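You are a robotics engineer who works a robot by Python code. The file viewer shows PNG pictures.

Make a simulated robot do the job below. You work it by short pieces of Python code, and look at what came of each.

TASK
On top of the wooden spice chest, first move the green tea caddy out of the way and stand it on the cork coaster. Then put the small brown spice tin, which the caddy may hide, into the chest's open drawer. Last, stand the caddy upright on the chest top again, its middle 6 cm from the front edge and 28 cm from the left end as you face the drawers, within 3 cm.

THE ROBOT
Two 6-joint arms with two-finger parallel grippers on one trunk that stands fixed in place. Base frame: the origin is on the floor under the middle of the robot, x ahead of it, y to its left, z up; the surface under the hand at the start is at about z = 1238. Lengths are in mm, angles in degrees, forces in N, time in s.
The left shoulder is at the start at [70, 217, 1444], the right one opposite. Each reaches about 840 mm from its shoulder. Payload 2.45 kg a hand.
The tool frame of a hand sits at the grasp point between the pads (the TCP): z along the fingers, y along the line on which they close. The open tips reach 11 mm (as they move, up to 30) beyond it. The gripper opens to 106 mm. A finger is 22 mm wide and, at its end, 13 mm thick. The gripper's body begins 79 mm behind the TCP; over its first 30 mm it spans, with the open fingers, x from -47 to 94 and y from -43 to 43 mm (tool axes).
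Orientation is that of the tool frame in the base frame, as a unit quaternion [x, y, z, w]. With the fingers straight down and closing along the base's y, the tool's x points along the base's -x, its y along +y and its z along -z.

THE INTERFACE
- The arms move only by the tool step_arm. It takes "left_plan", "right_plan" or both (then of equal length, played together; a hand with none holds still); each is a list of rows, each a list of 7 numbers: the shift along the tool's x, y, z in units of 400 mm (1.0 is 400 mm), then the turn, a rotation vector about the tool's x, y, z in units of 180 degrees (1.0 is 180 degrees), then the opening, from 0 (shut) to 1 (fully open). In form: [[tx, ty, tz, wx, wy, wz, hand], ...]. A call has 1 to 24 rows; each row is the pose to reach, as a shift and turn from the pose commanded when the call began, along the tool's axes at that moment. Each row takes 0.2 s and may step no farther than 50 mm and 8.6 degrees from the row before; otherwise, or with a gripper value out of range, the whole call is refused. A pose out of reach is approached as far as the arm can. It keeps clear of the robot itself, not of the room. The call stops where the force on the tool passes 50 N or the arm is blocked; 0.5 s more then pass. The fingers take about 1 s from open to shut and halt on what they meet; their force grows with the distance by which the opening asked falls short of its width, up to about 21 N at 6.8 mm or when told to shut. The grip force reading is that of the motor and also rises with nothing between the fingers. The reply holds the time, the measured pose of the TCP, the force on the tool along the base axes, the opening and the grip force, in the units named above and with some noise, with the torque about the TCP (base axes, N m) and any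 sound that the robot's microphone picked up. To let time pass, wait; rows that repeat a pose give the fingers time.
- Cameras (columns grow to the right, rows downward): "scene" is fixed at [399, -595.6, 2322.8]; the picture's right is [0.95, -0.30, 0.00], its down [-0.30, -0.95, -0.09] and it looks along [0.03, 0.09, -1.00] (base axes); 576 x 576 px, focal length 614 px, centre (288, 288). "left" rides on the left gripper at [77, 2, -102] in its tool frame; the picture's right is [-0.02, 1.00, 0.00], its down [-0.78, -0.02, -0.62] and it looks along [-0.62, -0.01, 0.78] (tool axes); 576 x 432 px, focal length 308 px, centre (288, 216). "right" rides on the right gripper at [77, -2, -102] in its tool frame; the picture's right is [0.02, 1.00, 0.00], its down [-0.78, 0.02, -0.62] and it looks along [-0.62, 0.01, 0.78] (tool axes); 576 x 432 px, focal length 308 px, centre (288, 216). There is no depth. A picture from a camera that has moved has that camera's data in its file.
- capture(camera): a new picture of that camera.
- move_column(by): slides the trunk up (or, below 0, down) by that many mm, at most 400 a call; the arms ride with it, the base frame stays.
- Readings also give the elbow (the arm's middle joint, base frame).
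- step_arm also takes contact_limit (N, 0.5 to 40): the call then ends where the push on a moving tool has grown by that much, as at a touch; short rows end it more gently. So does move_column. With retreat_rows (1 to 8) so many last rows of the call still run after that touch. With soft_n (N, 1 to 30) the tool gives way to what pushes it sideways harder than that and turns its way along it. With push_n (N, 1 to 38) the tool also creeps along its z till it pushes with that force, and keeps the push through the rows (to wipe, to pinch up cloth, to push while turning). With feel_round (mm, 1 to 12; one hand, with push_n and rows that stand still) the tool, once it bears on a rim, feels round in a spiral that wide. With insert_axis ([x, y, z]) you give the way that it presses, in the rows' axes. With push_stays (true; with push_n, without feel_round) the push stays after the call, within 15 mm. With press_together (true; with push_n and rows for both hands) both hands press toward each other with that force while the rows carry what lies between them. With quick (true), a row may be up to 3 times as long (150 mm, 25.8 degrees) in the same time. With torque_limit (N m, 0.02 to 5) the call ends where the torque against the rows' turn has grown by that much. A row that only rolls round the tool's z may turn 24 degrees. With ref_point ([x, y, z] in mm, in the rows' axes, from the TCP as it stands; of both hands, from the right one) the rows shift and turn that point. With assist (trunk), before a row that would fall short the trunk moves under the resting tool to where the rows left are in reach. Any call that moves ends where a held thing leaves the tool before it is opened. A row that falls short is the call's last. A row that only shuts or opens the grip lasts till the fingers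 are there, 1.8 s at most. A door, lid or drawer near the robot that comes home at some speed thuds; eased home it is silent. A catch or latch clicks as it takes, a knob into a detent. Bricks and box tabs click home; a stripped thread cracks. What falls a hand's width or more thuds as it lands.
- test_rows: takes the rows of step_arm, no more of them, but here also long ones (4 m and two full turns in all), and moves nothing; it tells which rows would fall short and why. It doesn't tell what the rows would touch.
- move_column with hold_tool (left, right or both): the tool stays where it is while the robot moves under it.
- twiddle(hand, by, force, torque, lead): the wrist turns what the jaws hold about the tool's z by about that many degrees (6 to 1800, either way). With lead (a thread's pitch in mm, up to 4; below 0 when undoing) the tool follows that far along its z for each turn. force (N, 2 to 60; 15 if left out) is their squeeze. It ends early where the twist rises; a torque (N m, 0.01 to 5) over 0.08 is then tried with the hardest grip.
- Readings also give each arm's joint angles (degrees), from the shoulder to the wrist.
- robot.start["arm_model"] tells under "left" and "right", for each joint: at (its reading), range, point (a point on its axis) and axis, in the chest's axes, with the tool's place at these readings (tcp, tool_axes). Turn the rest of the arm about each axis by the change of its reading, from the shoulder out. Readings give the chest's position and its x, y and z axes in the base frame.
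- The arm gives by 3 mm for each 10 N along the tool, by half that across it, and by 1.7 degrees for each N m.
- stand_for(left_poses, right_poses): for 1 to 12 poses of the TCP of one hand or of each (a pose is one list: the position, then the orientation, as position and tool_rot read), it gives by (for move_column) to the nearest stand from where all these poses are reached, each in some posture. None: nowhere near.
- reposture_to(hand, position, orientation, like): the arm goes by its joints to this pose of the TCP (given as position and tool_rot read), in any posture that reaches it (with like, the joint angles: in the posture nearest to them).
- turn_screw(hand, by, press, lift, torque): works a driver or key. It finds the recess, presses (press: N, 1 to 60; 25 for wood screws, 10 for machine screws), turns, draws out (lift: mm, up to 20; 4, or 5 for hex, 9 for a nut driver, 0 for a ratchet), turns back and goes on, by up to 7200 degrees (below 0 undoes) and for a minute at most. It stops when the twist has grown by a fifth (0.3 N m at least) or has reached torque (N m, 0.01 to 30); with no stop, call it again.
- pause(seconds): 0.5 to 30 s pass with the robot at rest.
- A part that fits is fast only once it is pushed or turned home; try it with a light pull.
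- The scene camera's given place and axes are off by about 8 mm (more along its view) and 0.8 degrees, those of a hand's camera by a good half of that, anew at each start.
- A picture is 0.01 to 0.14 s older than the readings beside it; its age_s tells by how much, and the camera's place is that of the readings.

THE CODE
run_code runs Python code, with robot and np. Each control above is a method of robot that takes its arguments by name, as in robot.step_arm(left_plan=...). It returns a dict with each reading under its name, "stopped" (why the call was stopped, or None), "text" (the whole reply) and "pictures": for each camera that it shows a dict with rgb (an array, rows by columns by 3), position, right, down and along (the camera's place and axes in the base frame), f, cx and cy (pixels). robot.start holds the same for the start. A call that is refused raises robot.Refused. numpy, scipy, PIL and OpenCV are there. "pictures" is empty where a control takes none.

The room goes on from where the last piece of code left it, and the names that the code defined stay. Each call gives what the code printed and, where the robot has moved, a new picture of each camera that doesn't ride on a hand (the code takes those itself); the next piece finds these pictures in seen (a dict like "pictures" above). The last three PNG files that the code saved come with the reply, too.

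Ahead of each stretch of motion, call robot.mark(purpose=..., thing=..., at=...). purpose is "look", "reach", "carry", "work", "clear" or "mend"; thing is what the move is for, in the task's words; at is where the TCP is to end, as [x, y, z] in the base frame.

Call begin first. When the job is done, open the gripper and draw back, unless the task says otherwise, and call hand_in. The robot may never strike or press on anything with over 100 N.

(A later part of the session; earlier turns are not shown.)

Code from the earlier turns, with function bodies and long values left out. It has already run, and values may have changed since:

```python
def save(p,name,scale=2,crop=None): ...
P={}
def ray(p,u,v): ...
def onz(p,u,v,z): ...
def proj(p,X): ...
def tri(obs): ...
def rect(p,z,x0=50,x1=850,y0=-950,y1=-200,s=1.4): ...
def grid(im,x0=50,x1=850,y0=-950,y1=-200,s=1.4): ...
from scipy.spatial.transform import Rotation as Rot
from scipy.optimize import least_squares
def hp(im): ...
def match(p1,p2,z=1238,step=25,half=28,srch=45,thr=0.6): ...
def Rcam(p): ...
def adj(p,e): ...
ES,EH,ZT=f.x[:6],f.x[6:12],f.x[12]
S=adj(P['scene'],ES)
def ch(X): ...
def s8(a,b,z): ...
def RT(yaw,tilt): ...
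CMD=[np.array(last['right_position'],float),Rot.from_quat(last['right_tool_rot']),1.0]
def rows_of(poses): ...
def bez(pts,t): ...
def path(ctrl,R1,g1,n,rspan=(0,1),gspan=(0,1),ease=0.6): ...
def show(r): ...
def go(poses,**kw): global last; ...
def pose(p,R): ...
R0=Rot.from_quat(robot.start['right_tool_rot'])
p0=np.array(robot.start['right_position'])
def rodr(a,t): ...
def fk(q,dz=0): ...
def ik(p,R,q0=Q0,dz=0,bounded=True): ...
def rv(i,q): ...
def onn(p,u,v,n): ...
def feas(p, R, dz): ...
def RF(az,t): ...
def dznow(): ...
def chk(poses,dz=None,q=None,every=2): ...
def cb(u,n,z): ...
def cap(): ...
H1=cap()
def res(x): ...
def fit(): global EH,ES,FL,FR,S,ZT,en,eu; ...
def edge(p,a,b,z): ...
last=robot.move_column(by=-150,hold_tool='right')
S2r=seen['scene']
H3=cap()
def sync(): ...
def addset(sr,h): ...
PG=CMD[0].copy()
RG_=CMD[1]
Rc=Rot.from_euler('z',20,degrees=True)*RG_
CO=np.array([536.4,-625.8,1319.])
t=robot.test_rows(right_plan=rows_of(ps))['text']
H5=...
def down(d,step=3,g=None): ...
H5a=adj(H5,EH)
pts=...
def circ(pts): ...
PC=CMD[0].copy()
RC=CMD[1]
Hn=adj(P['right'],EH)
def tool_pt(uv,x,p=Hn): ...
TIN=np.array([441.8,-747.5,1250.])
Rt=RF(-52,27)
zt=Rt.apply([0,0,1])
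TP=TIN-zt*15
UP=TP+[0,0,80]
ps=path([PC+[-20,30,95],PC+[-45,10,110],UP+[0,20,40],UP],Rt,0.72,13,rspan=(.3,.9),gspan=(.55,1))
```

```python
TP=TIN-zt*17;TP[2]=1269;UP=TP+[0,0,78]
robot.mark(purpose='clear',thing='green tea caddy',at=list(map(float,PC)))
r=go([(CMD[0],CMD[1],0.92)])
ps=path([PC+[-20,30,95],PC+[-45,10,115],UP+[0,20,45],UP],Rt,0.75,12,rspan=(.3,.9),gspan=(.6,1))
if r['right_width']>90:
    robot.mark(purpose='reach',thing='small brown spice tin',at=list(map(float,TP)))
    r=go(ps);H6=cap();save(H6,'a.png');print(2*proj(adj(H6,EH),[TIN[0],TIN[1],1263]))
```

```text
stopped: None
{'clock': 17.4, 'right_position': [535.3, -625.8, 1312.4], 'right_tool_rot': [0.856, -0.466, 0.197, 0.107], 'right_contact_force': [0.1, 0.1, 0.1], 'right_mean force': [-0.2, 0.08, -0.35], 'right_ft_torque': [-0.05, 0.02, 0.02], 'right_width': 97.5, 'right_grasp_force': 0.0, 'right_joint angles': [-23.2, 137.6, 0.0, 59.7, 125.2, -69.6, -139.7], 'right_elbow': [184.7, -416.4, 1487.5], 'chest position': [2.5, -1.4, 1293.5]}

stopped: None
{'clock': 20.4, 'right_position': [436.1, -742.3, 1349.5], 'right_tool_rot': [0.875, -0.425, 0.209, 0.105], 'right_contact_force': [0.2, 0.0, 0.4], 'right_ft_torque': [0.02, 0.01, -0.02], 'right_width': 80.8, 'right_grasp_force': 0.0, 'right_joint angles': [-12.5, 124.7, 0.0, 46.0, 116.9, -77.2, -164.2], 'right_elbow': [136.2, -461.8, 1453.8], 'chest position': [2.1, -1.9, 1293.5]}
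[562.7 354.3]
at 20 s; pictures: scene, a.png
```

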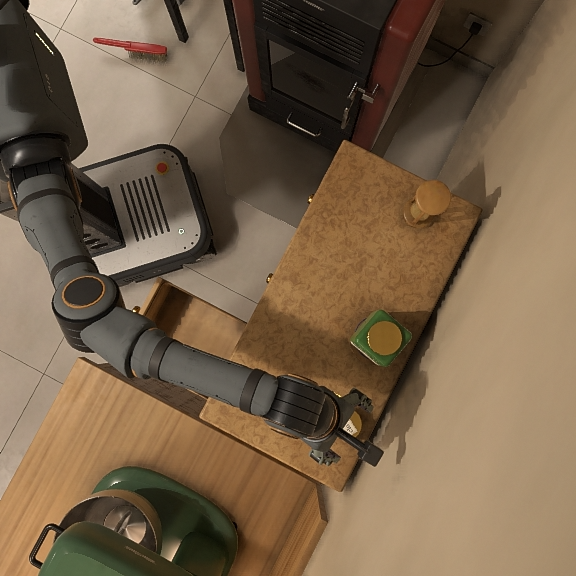

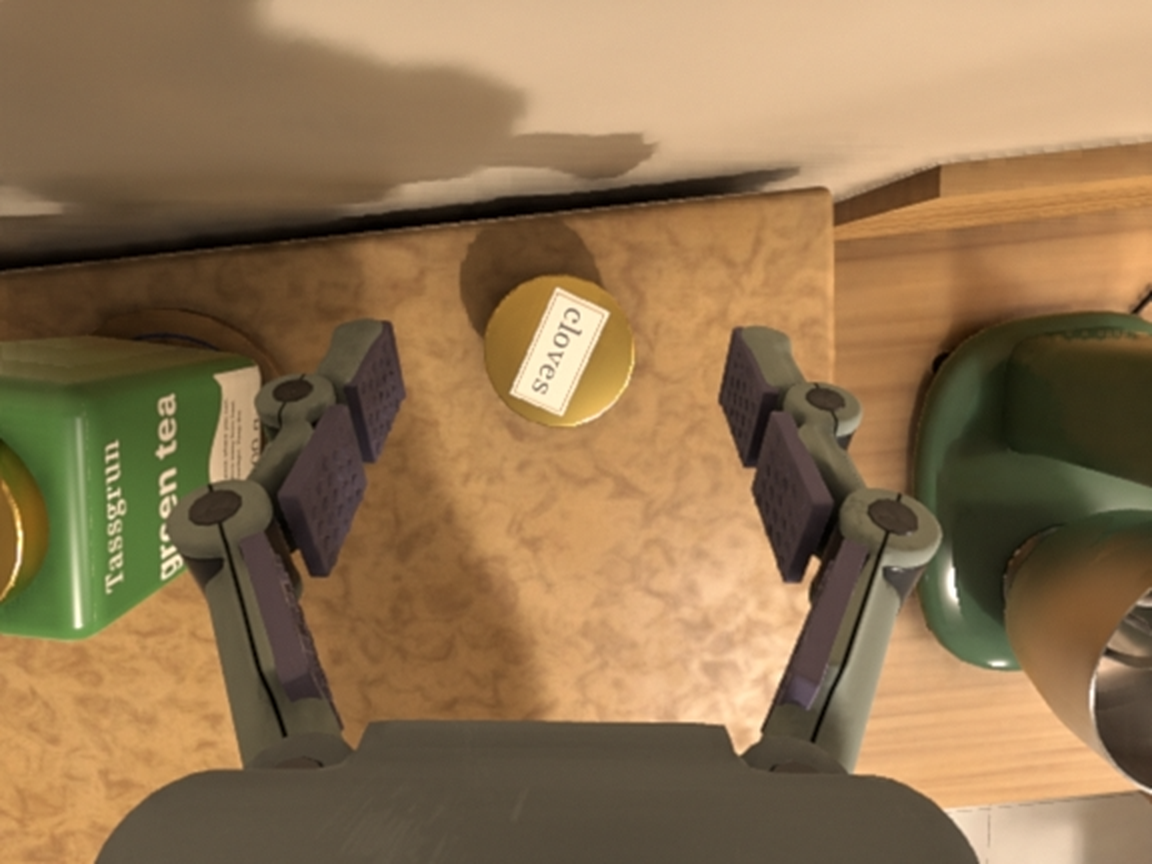

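```python
S6r=seen['scene']
addset(P['scene'],H6)
H6a=adj(H6,EH);H5a=adj(H5,EH)
cs=[]
for a,b,c in [((393,255),(1007,272),(510,394)),((293,325),(1068,294),(561,417)),((425,532),(1139,156),(610,311)),((527,463),(1075,131),(557,286))]:
    X,e=tri([(S,305+a[0]/10,385+a[1]/10),(H5a,b[0]/2,b[1]/2),(H6a,c[0]/2,c[1]/2)]);cs.append(X)
print(np.mean(cs,0))
by=max(ZT,1235)+34-last['right_position'][2];print(by)
last=robot.move_column(by=float(by));show(last);sync()
H7=cap();save(H7,'a.png');save(S6r,'b.png',8,(330,290,430,390))
```

```text
med [ 1.7 -0. ] 24
[-1.15, -4.52, 12.95, -0.18, -0.52, -0.13, 2.18, -0.97, -7.39, -0.58, -0.05, 0.03, 1235.77] 19.72134679576683 [3.9 3.6 4.8 0.2 0.2 0.2 0.9 1.3 2.8 0.1 0.1 0.2 2.8]
[ 596.3 -272.1 1235.8] [ 205.1 -663.2 1235.8]
[ 442.4 -747.2 1263.3]
-79.73142049839066
stopped: None
{'clock': 22.1, 'right_position': [435.2, -743.1, 1267.6], 'right_tool_rot': [0.875, -0.425, 0.209, 0.105], 'right_contact_force': [0.9, -0.4, 0.5], 'right_ft_torque': [0.02, 0.04, 0.0], 'right_width': 80.8, 'right_grasp_force': 0.0, 'right_joint angles': [-12.6, 124.7, 0.0, 45.9, 116.9, -77.2, -164.3], 'right_elbow': [136.5, -462.4, 1375.3], 'chest position': [2.1, -1.5, 1215.4]}
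at 22 s; pictures: scene, a.png, b.png
```

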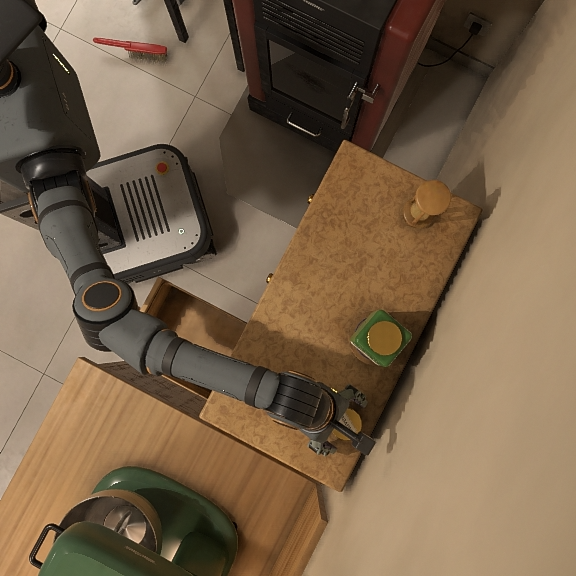

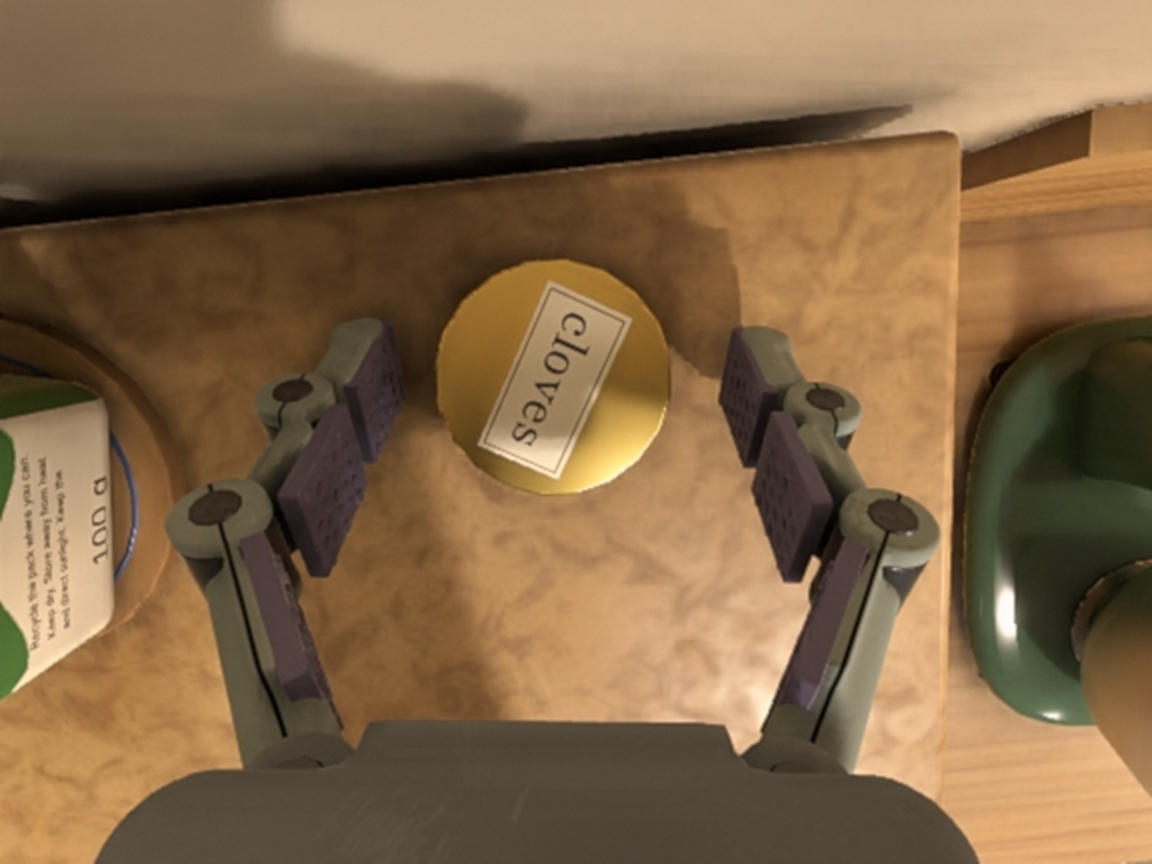

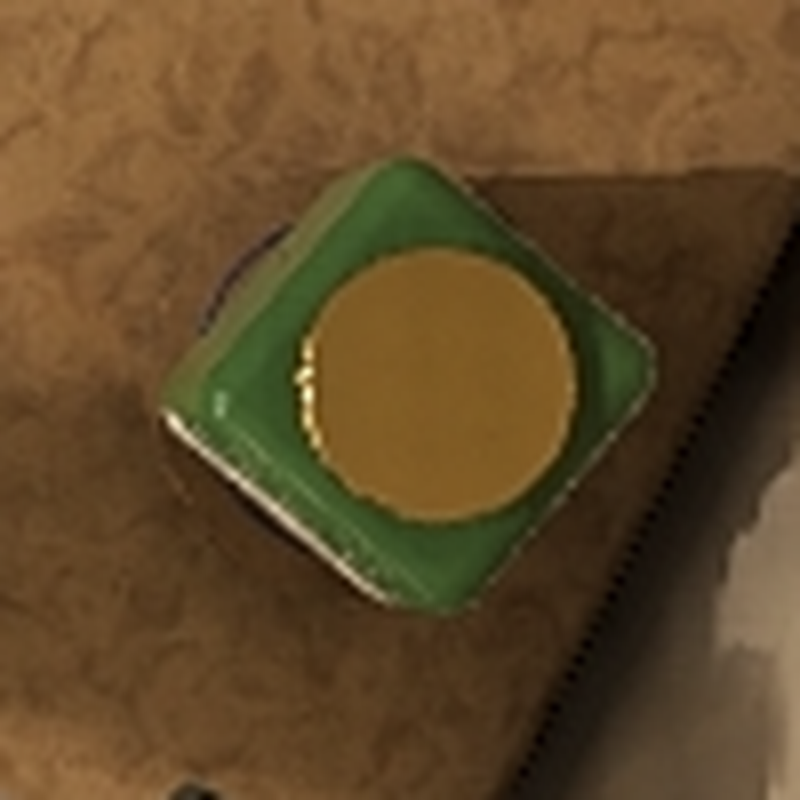

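```python
r=go([(CMD[0],CMD[1],0.0)]);sync()
H8=cap();save(H8,'a.png')
PTG=CMD[0].copy();RTG=CMD[1]
Ha=adj(H1,EH);H3a=adj(H3,EH)
for nm,a,b in [('front top outer corner',(55,520),(1032,778)),('front top inner corner',(88,523),(1020,752)),('side top corner',(120,524),(965,732)),('floor corner',(197,516),(738,628))]:
    X,e=tri([(S,110+a[0]/7,280+a[1]/7),(Ha,350+b[0]/5,110+b[1]/5)]);print(nm,ch(X),e)
print('left side',ch(onz(S,110+560/7,280+98/7,1190)),'knob',ch(onz(S,135,311,1145)))
Rd=Rot.from_euler('z',7,degrees=True)*RTG
for n,z in [(-62,1430),(-62,1445),(-68,1440),(-68,1455)]:
    DU=cb(446,n,z)
    ps=path([PTG+[-5,5,90],cb(420,110,1440),DU],Rd,0,15,rspan=(.2,.9))
    print(n,z,DU);q=chk(ps,every=3 if n==-62 and z==1430 else 20);print(robot.test_rows(right_plan=rows_of(ps))['text'])
    dzb=dznow()-(z-1140);_,_,J=fk(q,dzb);J=[j+[4,0,-2] for j in J]
    seg=np.array([J[3]+(J[4]-J[3])*t for t in np.linspace(-.5,1,60)]);ed=np.array([cb(u,-188,1203) for u in np.linspace(368,528,40)])
    print('  elbow',ch(J[2]),'wrist',ch(J[4]),'forearm axis to drawer front',np.linalg.norm(seg[:,None]-ed[None],axis=2).min(),'to knob',np.linalg.norm(seg-cb(447,-212,1145),axis=1).min())
save(S2r,'b.png',7,(110,270,260,430))
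```

```text
stopped: None
{'clock': 23.8, 'right_position': [435.7, -742.7, 1267.9], 'right_tool_rot': [0.874, -0.425, 0.212, 0.103], 'right_contact_force': [0.1, -0.3, 0.8], 'right_mean force': [0.26, -0.11, 0.37], 'right_ft_torque': [-0.03, -0.03, -0.01], 'right_width': 52.3, 'right_grasp_force': 20.6, 'right_joint angles': [-12.0, 124.4, 0.0, 46.5, 116.5, -76.9, -163.8], 'right_elbow': [135.0, -463.0, 1374.4], 'chest position': [2.2, -1.4, 1215.4]}
front top outer corner [ 528.2 -186.1 1200.3] [array([-0.2, -0.7]), array([ 0.5, -1. ])]
front top inner corner [ 525.2 -176.9 1203.2] [array([-0.1, -0.2]), array([ 0.1, -0.3])]
side top corner [ 522.2 -172.3 1193.8] [array([-0.2, -0.8]), array([ 0.6, -1.2])]
floor corner [ 522.8 -172.3 1112.7] [array([-0. , -0.2]), array([ 0.1, -0.2])]
left side [ 373.2 -123.2 1190. ] knob [ 450.5 -209.3 1145. ]
-62 1430 [ 237.  -543.6 1430. ]
0 [ 434.7 -741.5 1280.1] [ -13.   125.6    0.    44.3  118.2  -78.  -165.2] 0.0
3 [ 420.  -720.9 1338.1] [ -11.5  130.8    0.    40.4  121.2  -84.4 -167.3] 0.0
6 [ 377.8 -669.7 1394.6] [   4.4  133.2    0.    52.5  115.7  -92.4 -163.3] 0.0
9 [ 317.  -608.9 1424.2] [  23.4  133.2    0.    69.5  111.1 -101.6 -157.1] 0.0
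12 [ 260.6 -561.5 1430.8] [  38.2  132.4    0.    82.1  110.2 -110.  -152.3] 0.0
14 [ 237.  -543.6 1430. ] [  43.7  132.1    0.    86.8  110.4 -113.5 -149.8] 0.0
every row is in reach
  elbow [ 569.4 -334.6 1088.5] wrist [ 446.3 -161.5 1332.9] forearm axis to drawer front 54.95770021499859 to knob 108.63598329968673
-62 1445 [ 237.  -543.6 1445. ]
0 [ 434.7 -741.5 1280.2] [ -13.   125.7    0.    44.2  118.3  -78.1 -165.2] 0.0
14 [ 237.  -543.6 1445. ] [  40.5  135.7    0.    82.9  113.2 -112.2 -152.2] 0.0
every row is in reach
  elbow [ 559.8 -343.1 1090.1] wrist [ 446.3 -161.5 1332.9] forearm axis to drawer front 58.955172973441776 to knob 107.89716830305579
-68 1440 [ 232.8 -539.4 1440. ]
0 [ 434.7 -741.5 1280.4] [ -13.1  125.7    0.    44.2  118.3  -78.1 -165.2] 0.0
14 [ 232.8 -539.4 1440. ] [  42.5  134.7    0.    85.1  112.6 -113.1 -150.9] 0.0
every row is in reach
  elbow [ 565.  -343.2 1088.3] wrist [ 446.3 -167.5 1332.9] forearm axis to drawer front 61.15603238240287 to knob 109.97400164303647
-68 1455 [ 232.8 -539.4 1455. ]
0 [ 434.7 -741.4 1280.5] [ -13.1  125.7    0.    44.2  118.3  -78.1 -165.2] 0.0
14 [ 232.8 -539.4 1455. ] [  39.3  138.     0.    81.1  115.2 -112.1 -153.3] 0.0
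every row is in reach
  elbow [ 554.7 -350.4 1088.7] wrist [ 446.3 -167.5 1332.9] forearm axis to drawer front 64.20560316184006 to knob 108.7874670572627
at 24 s; pictures: scene, a.png, b.png
```

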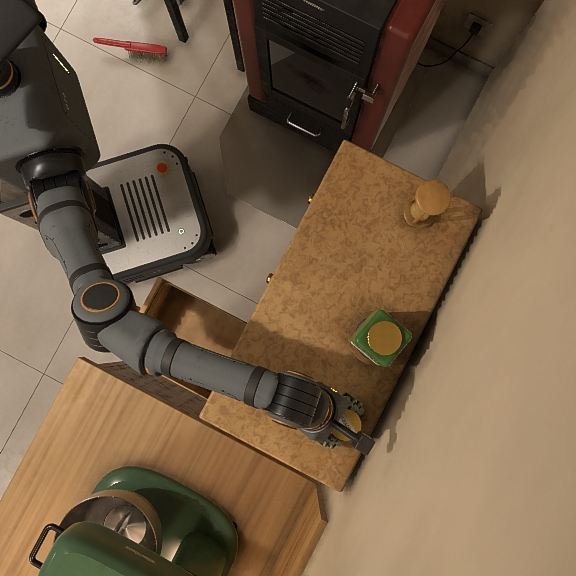

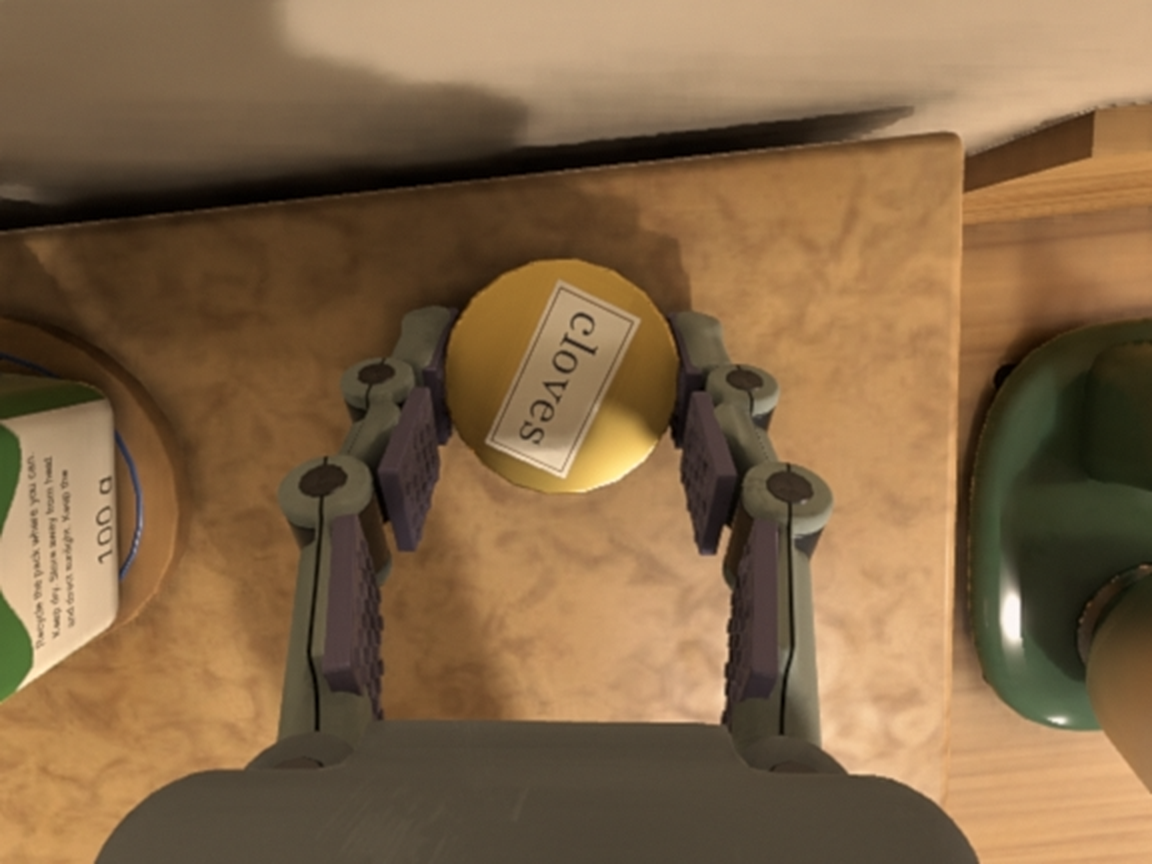

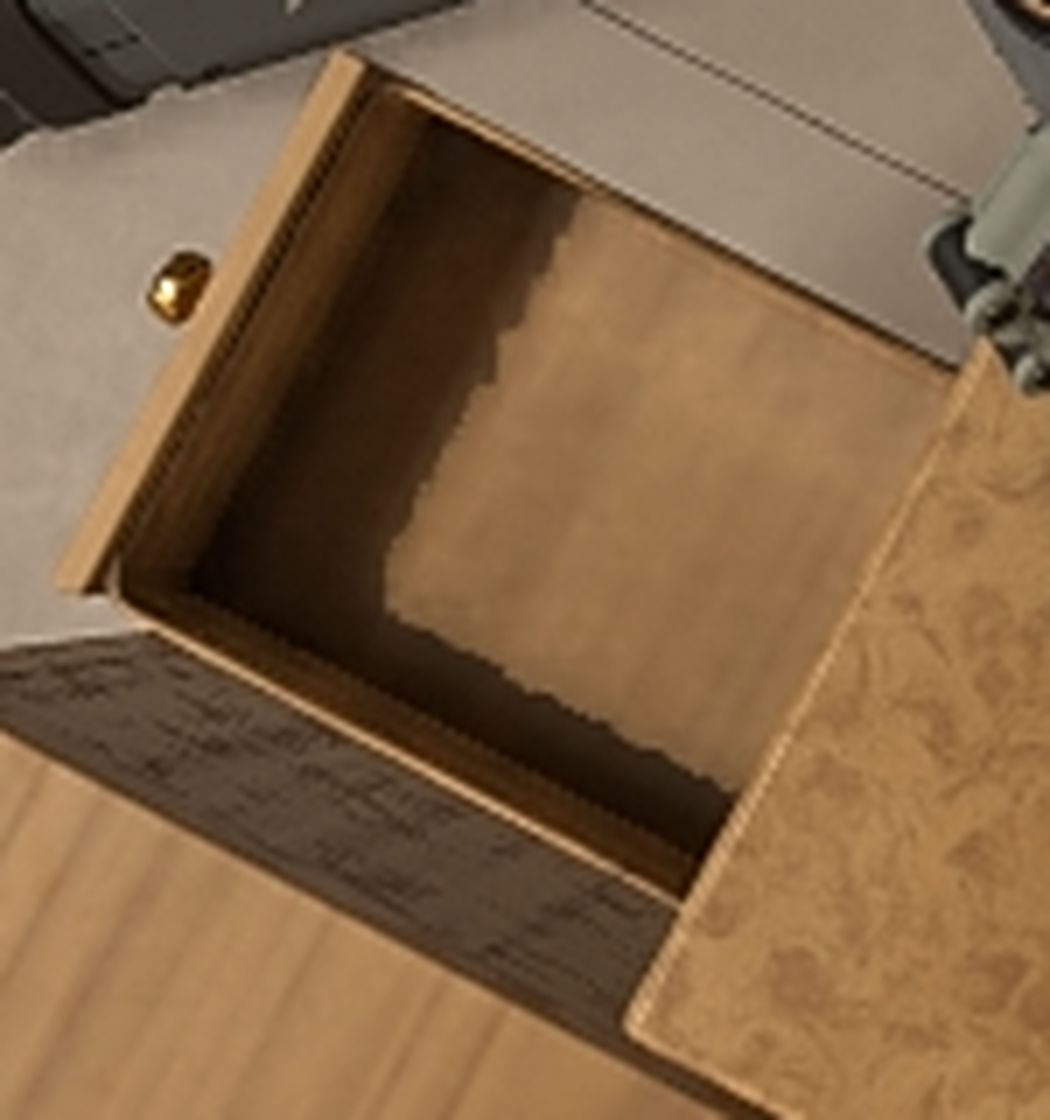

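```python
DU=cb(448,-70,1455)
ps=path([PTG+[-5,5,90],cb(425,110,1450),DU],Rd,0,15,rspan=(.2,.9))
t=robot.test_rows(right_plan=rows_of(ps))['text'];print(t)
if 'every row' in t:
    robot.mark(purpose='carry',thing='small brown spice tin',at=[float(DU[0]),float(DU[1]),1145.])
    r=go(ps);H9=cap();save(H9,'a.png');print(ch(np.array(r['right_position'])))
for z in (850,900,950,1000): print(z,ch(onz(S,80,357,z)),ch(onz(Ha,1100/2,460/2,z)))
```

```text
every row is in reach

stopped: None
{'clock': 27.4, 'right_position': [231.0, -538.9, 1457.5], 'right_tool_rot': [0.898, -0.37, 0.218, 0.089], 'right_contact_force': [-0.7, 0.0, 0.7], 'right_ft_torque': [0.0, 0.01, -0.02], 'right_width': 52.3, 'right_grasp_force': 21.4, 'right_joint angles': [39.1, 138.1, 0.0, 80.8, 115.4, -112.1, -153.6], 'right_elbow': [-47.1, -416.2, 1407.3], 'chest position': [1.4, -0.7, 1215.9]}
[ 447.   -69.6 1457.5]
850 [ 628.6 -347.5  850. ] [ 761.4 -379.9  850. ]
900 [ 619.5 -332.7  900. ] [ 729.  -345.9  900. ]
950 [ 610.4 -317.8  950. ] [ 696.6 -311.9  950. ]
1000 [ 601.4 -303.  1000. ] [ 664.2 -278.  1000. ]
at 27 s; pictures: scene, a.png
```

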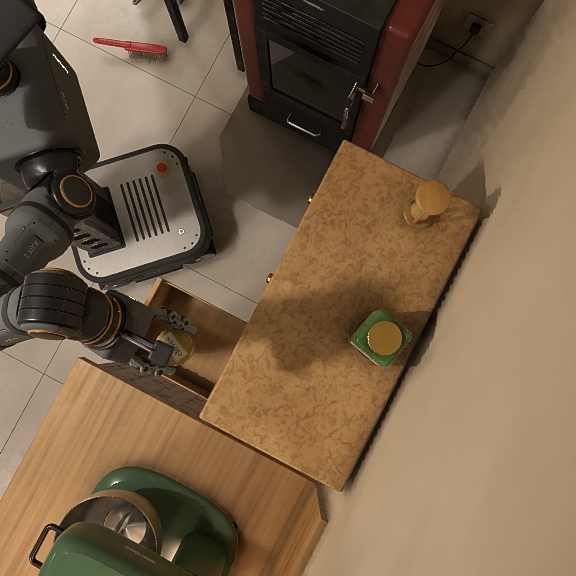

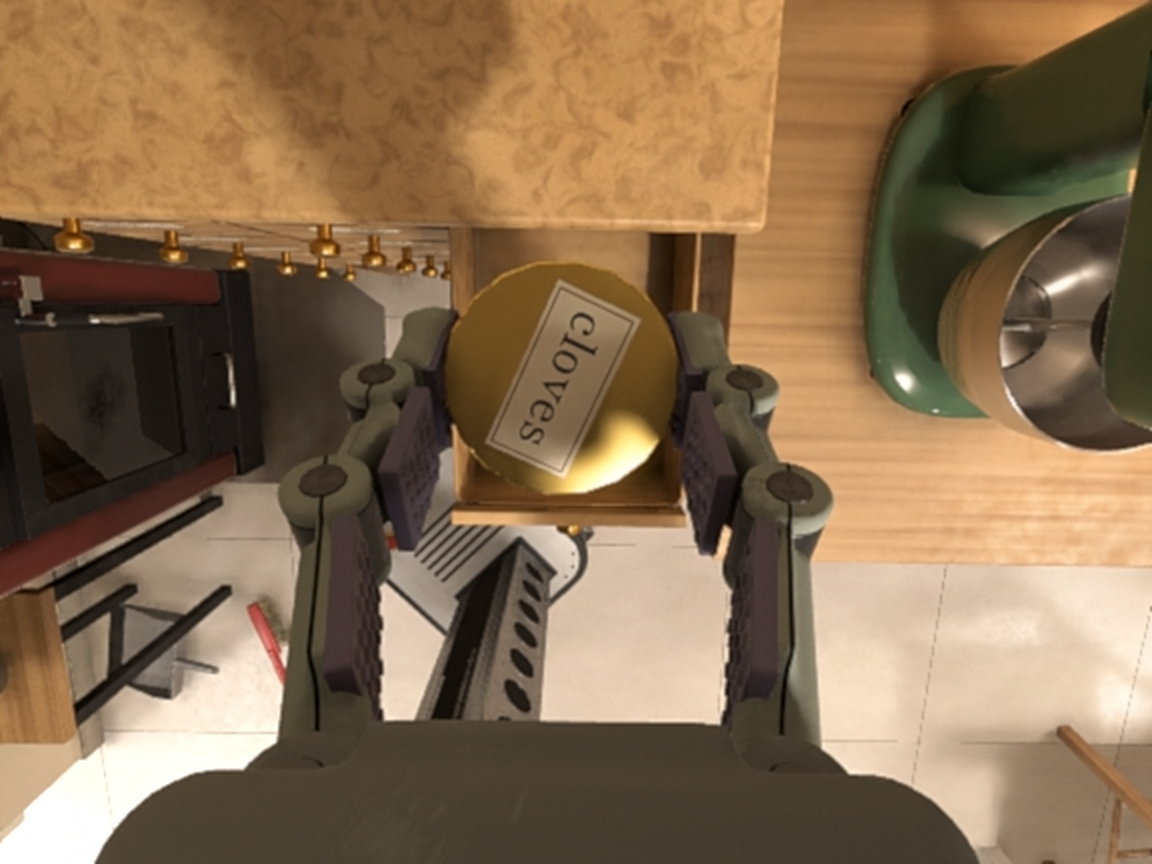

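```python
H9a=adj(H9,EH)
c1=ch(tri([(S,110+338/7,270+50/7),(H9a,452/2,523/2)])[0]);c2=ch(tri([(S,110+55/7,280+520/7),(Ha,350+1032/5,110+778/5),(H9a,686/2,528/2)])[0])
c1b=ch(onz(H9a,452/2,523/2,1202));e_=ch(onz(H9a,570/2,229/2,ZT-3));print(c1,c1b,c2,e_)
assert abs((c1b[0]+c2[0])/2-447)<8 and c2[1]<-178 and abs(e_[1])<8
last=robot.move_column(by=-292);show(last);sync();print(last['left_position'],last['left_contact_force'])
H10=cap();save(H10,'a.png')
```

```text
[ 372.8 -186.6 1203.8] [ 372.5 -187.5 1202. ] [ 528.6 -187.2 1199.7] [ 447.1   -2.5 1232.8]
stopped: None
{'clock': 31.5, 'right_position': [230.0, -540.5, 1164.0], 'right_tool_rot': [0.899, -0.37, 0.219, 0.088], 'right_contact_force': [-0.1, -1.0, -0.7], 'right_ft_torque': [0.0, 0.03, 0.02], 'right_width': 52.3, 'right_grasp_force': 20.7, 'right_joint angles': [39.2, 138.1, 0.0, 80.7, 115.3, -112.1, -153.7], 'right_elbow': [-47.3, -414.6, 1113.0], 'chest position': [0.2, -0.1, 923.3]}
[401.2, 336.9, 910.3] [0.4, 0.4, 0.2]
at 31 s; pictures: scene, a.png
```

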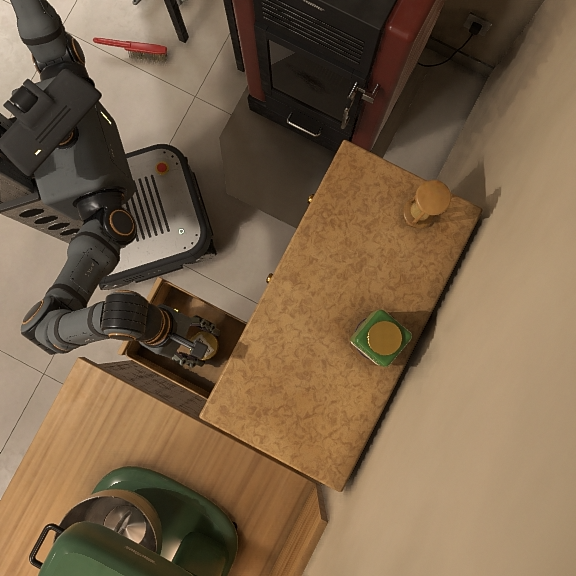

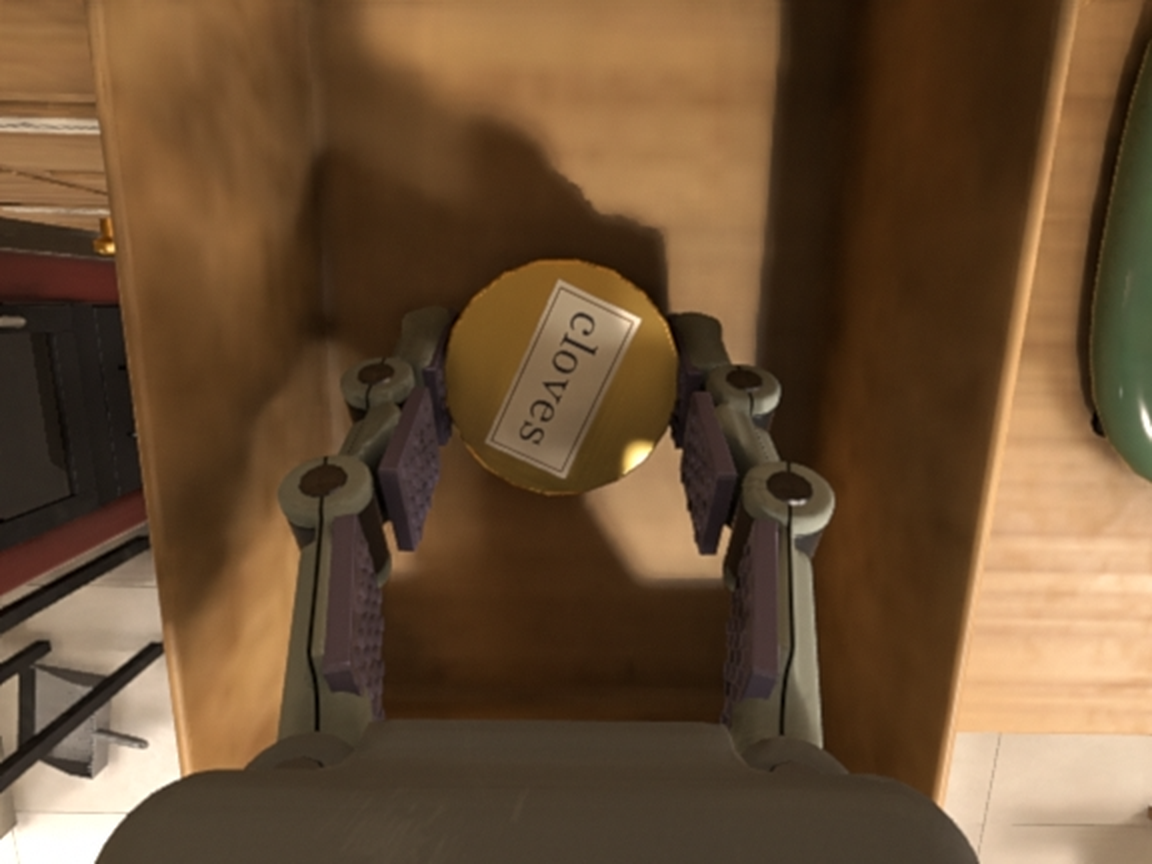

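```python
last=robot.move_column(by=-26,contact_limit=3);show(last);sync()
H11=cap();save(H11,'a.png')
```

```text
stopped: the force on the tool changed by as much as was asked; the commanded pose is now the measured one
{'clock': 33.5, 'right_position': [230.8, -540.3, 1144.5], 'right_tool_rot': [0.899, -0.371, 0.217, 0.088], 'right_contact_force': [0.4, -0.2, 0.7], 'right_ft_torque': [-0.03, -0.01, -0.04], 'right_width': 52.3, 'right_grasp_force': 21.0, 'right_joint angles': [38.9, 138.3, 0.0, 80.5, 115.5, -112.1, -153.8], 'right_elbow': [-46.2, -411.8, 1097.4], 'chest position': [0.8, 0.6, 903.2]}
at 34 s; pictures: scene, a.png
```

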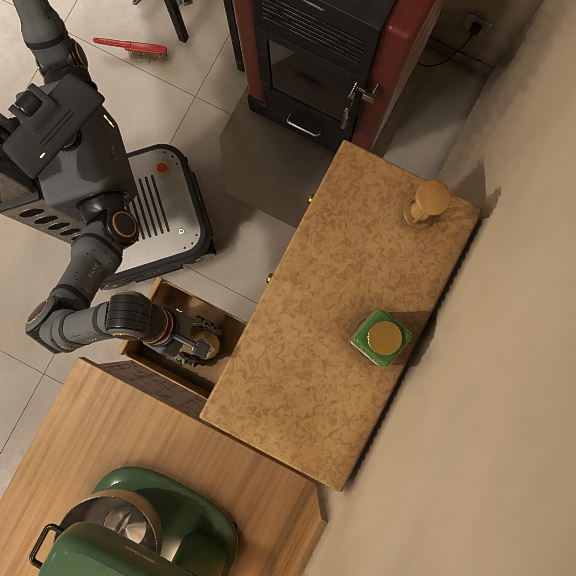

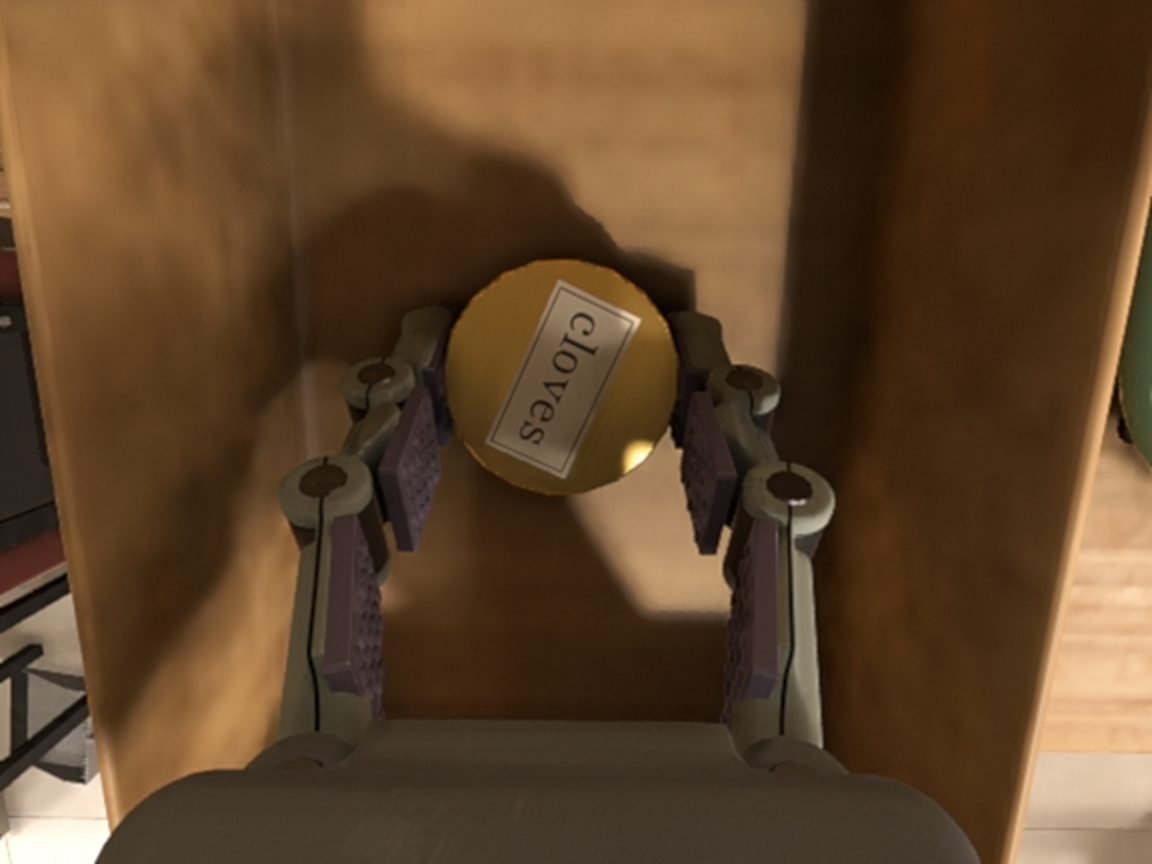

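```python
robot.mark(purpose='clear',thing='small brown spice tin',at=[231.,-540.,1470.])
r=go([(CMD[0],CMD[1],0.68)])
assert r['right_width']>66 and not r['stopped']
last=robot.move_column(by=325);show(last);sync()
H12=cap();save(H12,'a.png')
S12r=robot.capture(camera='scene')['pictures']['scene'];save(S12r,'b.png',8,(330,290,430,390))
CC=onz(S,330+439/8,290+384/8,1340);print('caddy',CC,'released at',PC)
PC2=np.array([536.3,-625.8,1309.5]);fw=RC.apply([0,0,1]);fw[2]=0;fw/=np.linalg.norm(fw)
ps=path([PC2-fw*150+[-60,-30,150],PC2-fw*75+[0,0,85],PC2],RC,0.95,16,rspan=(0,.7),gspan=(0,.5))
q=chk(ps,every=1);print(robot.test_rows(right_plan=rows_of(ps))['text'])
sd=np.array([-fw[1],fw[0],0]);print([np.round([(p-PC2)@fw,(p-PC2)@sd,(p-PC2)[2]]).tolist() for p,_,_ in ps[-7:]])
```

```text
stopped: None
{'clock': 35.1, 'right_position': [230.6, -540.5, 1144.2], 'right_tool_rot': [0.899, -0.37, 0.217, 0.09], 'right_contact_force': [-0.3, 0.0, -0.3], 'right_mean force': [0.02, -0.19, 0.05], 'right_ft_torque': [0.03, 0.02, -0.02], 'right_width': 71.9, 'right_grasp_force': 0.1, 'right_joint angles': [39.0, 138.1, 0.0, 80.6, 115.3, -112.2, -153.8], 'right_elbow': [-48.0, -413.7, 1092.4], 'chest position': [0.7, 0.8, 903.2]}
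stopped: None
{'clock': 39.8, 'right_position': [232.1, -540.3, 1468.3], 'right_tool_rot': [0.899, -0.37, 0.217, 0.09], 'right_contact_force': [0.4, -0.5, -0.2], 'right_ft_torque': [0.02, 0.04, 0.01], 'right_width': 71.9, 'right_grasp_force': 0.1, 'right_joint angles': [39.0, 138.1, 0.0, 80.7, 115.3, -112.1, -153.7], 'right_elbow': [-48.5, -414.5, 1418.0], 'chest position': [0.7, -0.6, 1228.4]}
caddy [ 538.7 -627.  1340. ] released at [ 535.9 -624.6 1310.5]
0 [ 244.  -539.6 1467.5] [  37.2  138.5    0.    80.5  115.8 -110.8 -152.8] 0.0
1 [ 260.6 -538.9 1466.1] [  34.3  139.2    0.    79.8  116.8 -108.8 -151.5] 0.0
2 [ 281.1 -538.4 1463.7] [  30.6  140.2    0.    78.8  118.  -106.3 -150.1] 0.0
3 [ 304.7 -538.5 1460. ] [  26.3  141.2    0.    77.4  119.4 -103.6 -148.6] 0.0
4 [ 330.7 -539.6 1454.7] [  21.4  142.3    0.    75.6  120.8 -100.7 -147.2] 0.0
5 [ 358.2 -541.8 1447.3] [  16.2  143.4    0.    73.3  122.3  -97.8 -145.9] 0.0
6 [ 386.3 -545.7 1437.7] [  10.6  144.3    0.    70.6  123.8  -94.9 -144.8] 0.0
7 [ 413.9 -551.2 1425.8] [   4.9  145.1    0.    67.4  125.2  -92.3 -143.8] 0.0
8 [ 439.9 -558.6 1411.7] [  -0.8  145.6    0.    64.   126.6  -89.8 -143.1] 0.0
9 [ 463.6 -567.7 1395.9] [  -6.3  145.8    0.    60.4  127.8  -87.6 -142.7] 0.0
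10 [ 484.2 -578.  1378.9] [ -11.4  145.6    0.    56.9  129.   -85.4 -143. ] 0.0
11 [ 501.2 -589.1 1361.8] [ -15.7  145.1    0.    53.9  130.1  -83.3 -144.1] 0.0
12 [ 514.6 -600.1 1345.4] [ -19.6  144.5    0.    51.1  131.2  -81.4 -145.2] 0.0
13 [ 524.7 -610.5 1330.6] [ -22.9  143.9    0.    48.6  132.1  -79.9 -146.4] 0.0
14 [ 531.8 -619.2 1318.4] [ -25.5  143.4    0.    46.5  133.   -78.7 -147.3] 0.0
15 [ 536.3 -625.8 1309.5] [ -27.5  143.     0.    45.   133.6  -77.9 -148.1] 0.0
every row is in reach
[[-88.0, -29.0, 86.0], [-68.0, -18.0, 69.0], [-50.0, -10.0, 52.0], [-33.0, -4.0, 36.0], [-19.0, -1.0, 21.0], [-8.0, -0.0, 9.0], [0.0, 0.0, 0.0]]
at 40 s; pictures: scene, a.png, b.png
```

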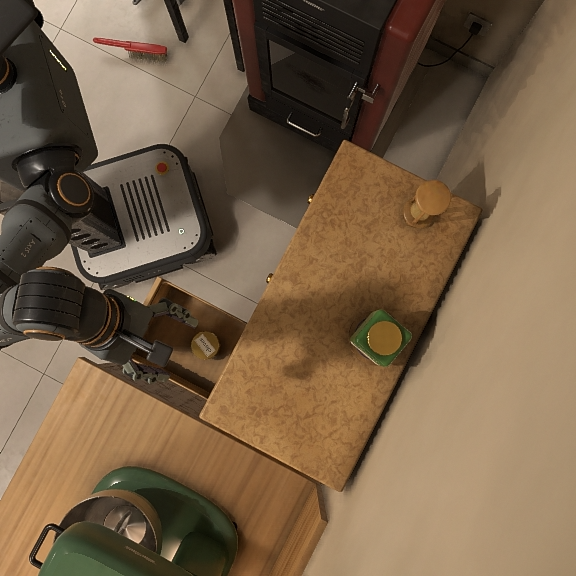

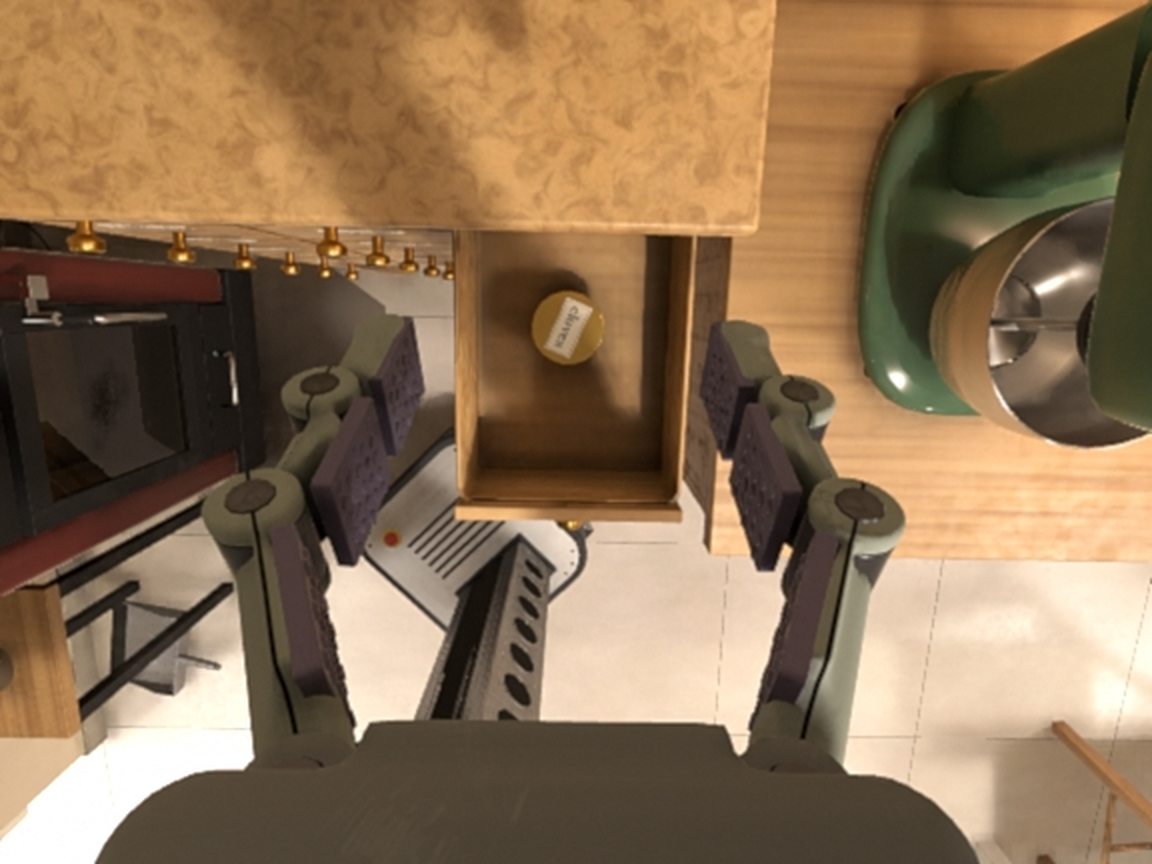

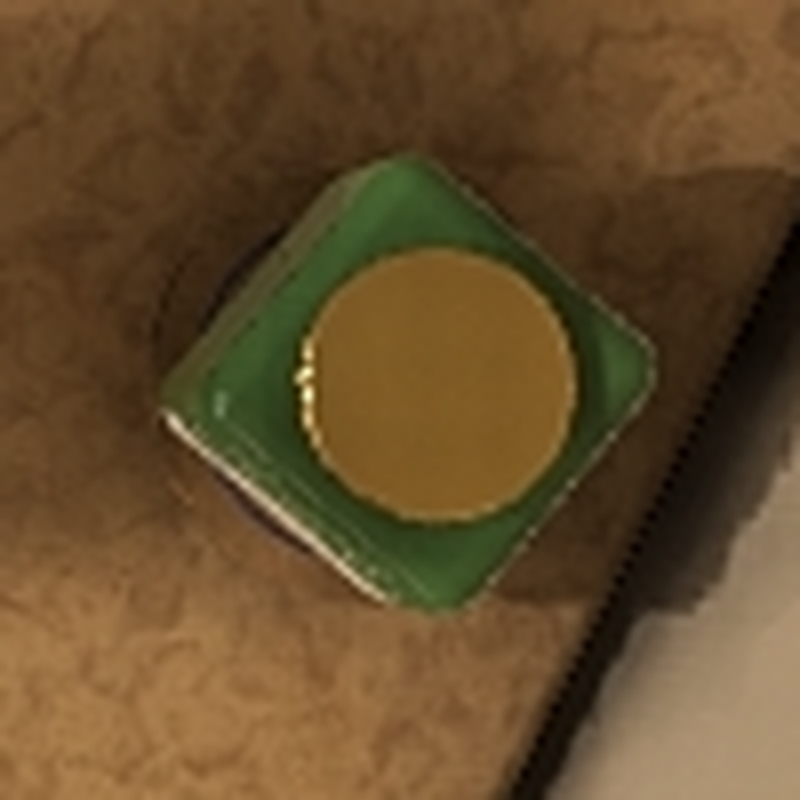

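```python
PRE=PC2-fw*56+[0,0,52]-sd*3
ps=path([PRE-fw*70+[-30,-15,75],PRE],RC,0.97,13,rspan=(0,.9),gspan=(.2,.7))
t=robot.test_rows(right_plan=rows_of(ps))['text'];print(t)
assert 'every row' in t
robot.mark(purpose='reach',thing='green tea caddy',at=list(map(float,PC2)))
r=go(ps);H13=cap();save(H13,'a.png');print(2*proj(adj(H13,EH),CC))
```

```text
every row is in reach

stopped: None
{'clock': 43.0, 'right_position': [503.5, -579.0, 1361.8], 'right_tool_rot': [0.856, -0.466, 0.198, 0.105], 'right_contact_force': [-0.9, -0.1, 0.0], 'right_ft_torque': [0.02, 0.01, -0.02], 'right_width': 103.3, 'right_grasp_force': 0.1, 'right_joint angles': [-15.1, 145.9, 0.0, 55.4, 130.6, -82.9, -142.9], 'right_elbow': [168.3, -381.3, 1462.8], 'chest position': [3.4, -0.8, 1228.4]}
[558.7 146.5]
at 43 s; pictures: scene, a.png
```

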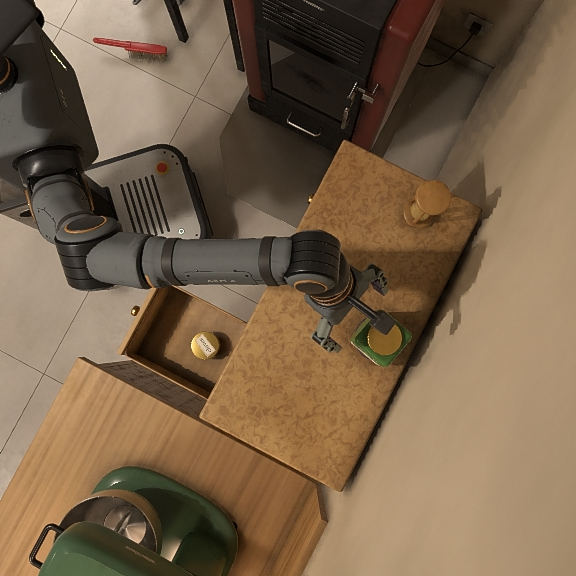

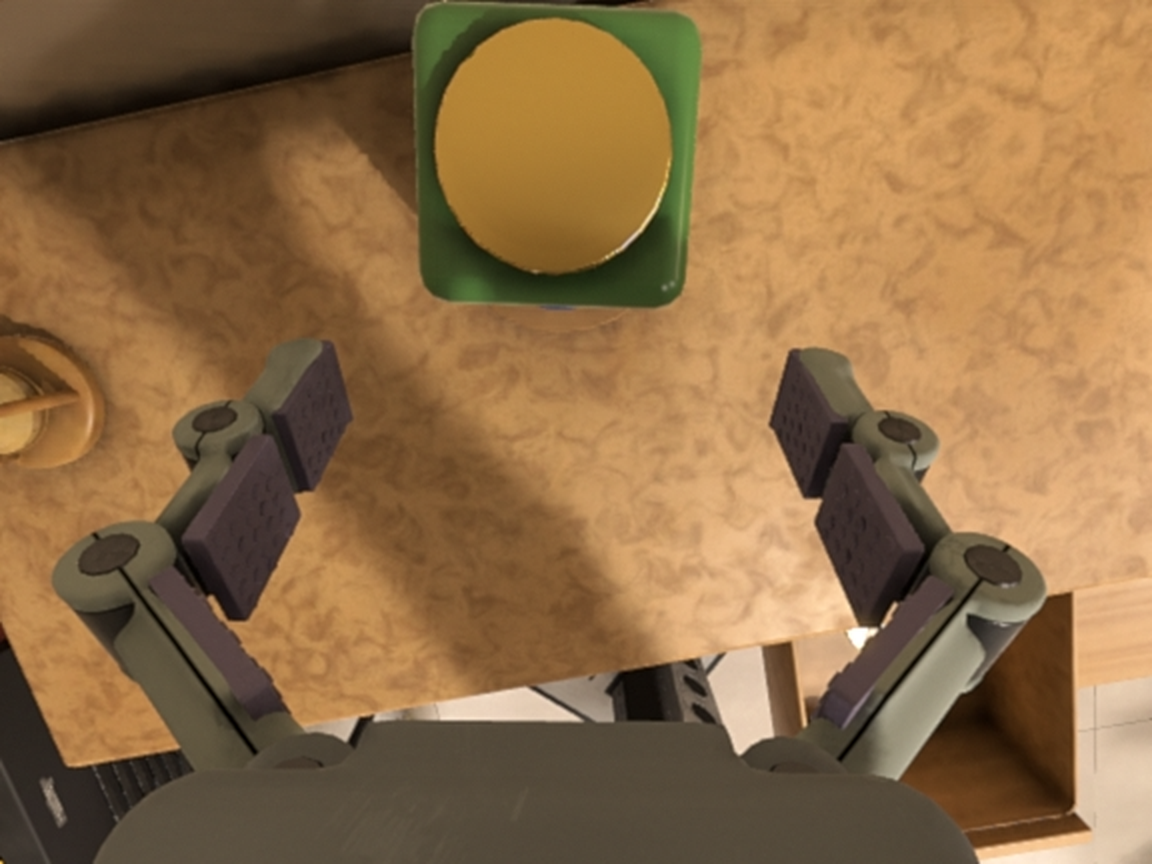

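```python
sync()
r=go(path([PC2],RC,0.9,5));assert not r['stopped']
r=go([(CMD[0],CMD[1],0.0)]);sync()
H14=cap();save(H14,'a.png')
PG2=CMD[0].copy();RG2=CMD[1]
off=CC-PG2;off[2]=0;off=fw*(off@fw);print(off)
TG=cb(280,60,PG2[2]-5)-off;print(TG)
ps=path([PG2+[-3,4,34],TG+[0,0,48],TG+[0,0,8]],RG2,0,11)
q=chk(ps);print(robot.test_rows(right_plan=rows_of(ps))['text'])
```

```text
stopped: None
{'clock': 44.6, 'right_position': [534.3, -627.2, 1311.0], 'right_tool_rot': [0.856, -0.465, 0.196, 0.109], 'right_contact_force': [0.0, 0.3, 0.0], 'right_ft_torque': [0.01, 0.02, -0.01], 'right_width': 96.0, 'right_grasp_force': 0.0, 'right_joint angles': [-27.3, 142.9, 0.0, 44.9, 133.5, -78.0, -148.5], 'right_elbow': [203.4, -397.7, 1425.0], 'chest position': [3.5, -1.0, 1228.4]}

stopped: None
{'clock': 45.9, 'right_position': [535.4, -626.5, 1310.1], 'right_tool_rot': [0.856, -0.467, 0.195, 0.108], 'right_contact_force': [-0.2, 0.7, 1.6], 'right_mean force': [0.11, 0.2, 0.15], 'right_ft_torque': [-0.02, -0.02, 0.0], 'right_width': 70.3, 'right_grasp_force': 20.6, 'right_joint angles': [-27.8, 143.2, 0.0, 44.1, 133.8, -78.4, -148.5], 'right_elbow': [206.2, -392.6, 1426.6], 'chest position': [3.6, -0.8, 1228.4]}
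[ 1.2 -1.9  0. ]
[ 439.5 -510.7 1305.1]
0 [ 533.1 -623.6 1317.7] [ -27.1  143.5    0.    44.2  133.8  -79.2 -148.6] 0.0
2 [ 517.2 -604.4 1331.5] [ -20.   143.5    0.    52.4  130.3  -80.  -144.5] 0.0
4 [ 493.5 -575.7 1338.6] [ -10.3  142.8    0.    64.7  125.6  -80.8 -138. ] 0.0
6 [ 468.  -545.  1338.5] [  -1.4  141.8    0.    76.5  121.8  -82.1 -131.4] 0.0
8 [ 447.  -519.7 1329.7] [   5.4  140.1    0.    86.4  118.8  -83.3 -125.4] 0.0
10 [ 439.5 -510.7 1313.1] [   8.3  137.5    0.    91.9  115.6  -83.4 -121.5] 0.0
every row is in reach
at 46 s; pictures: scene, a.png
```

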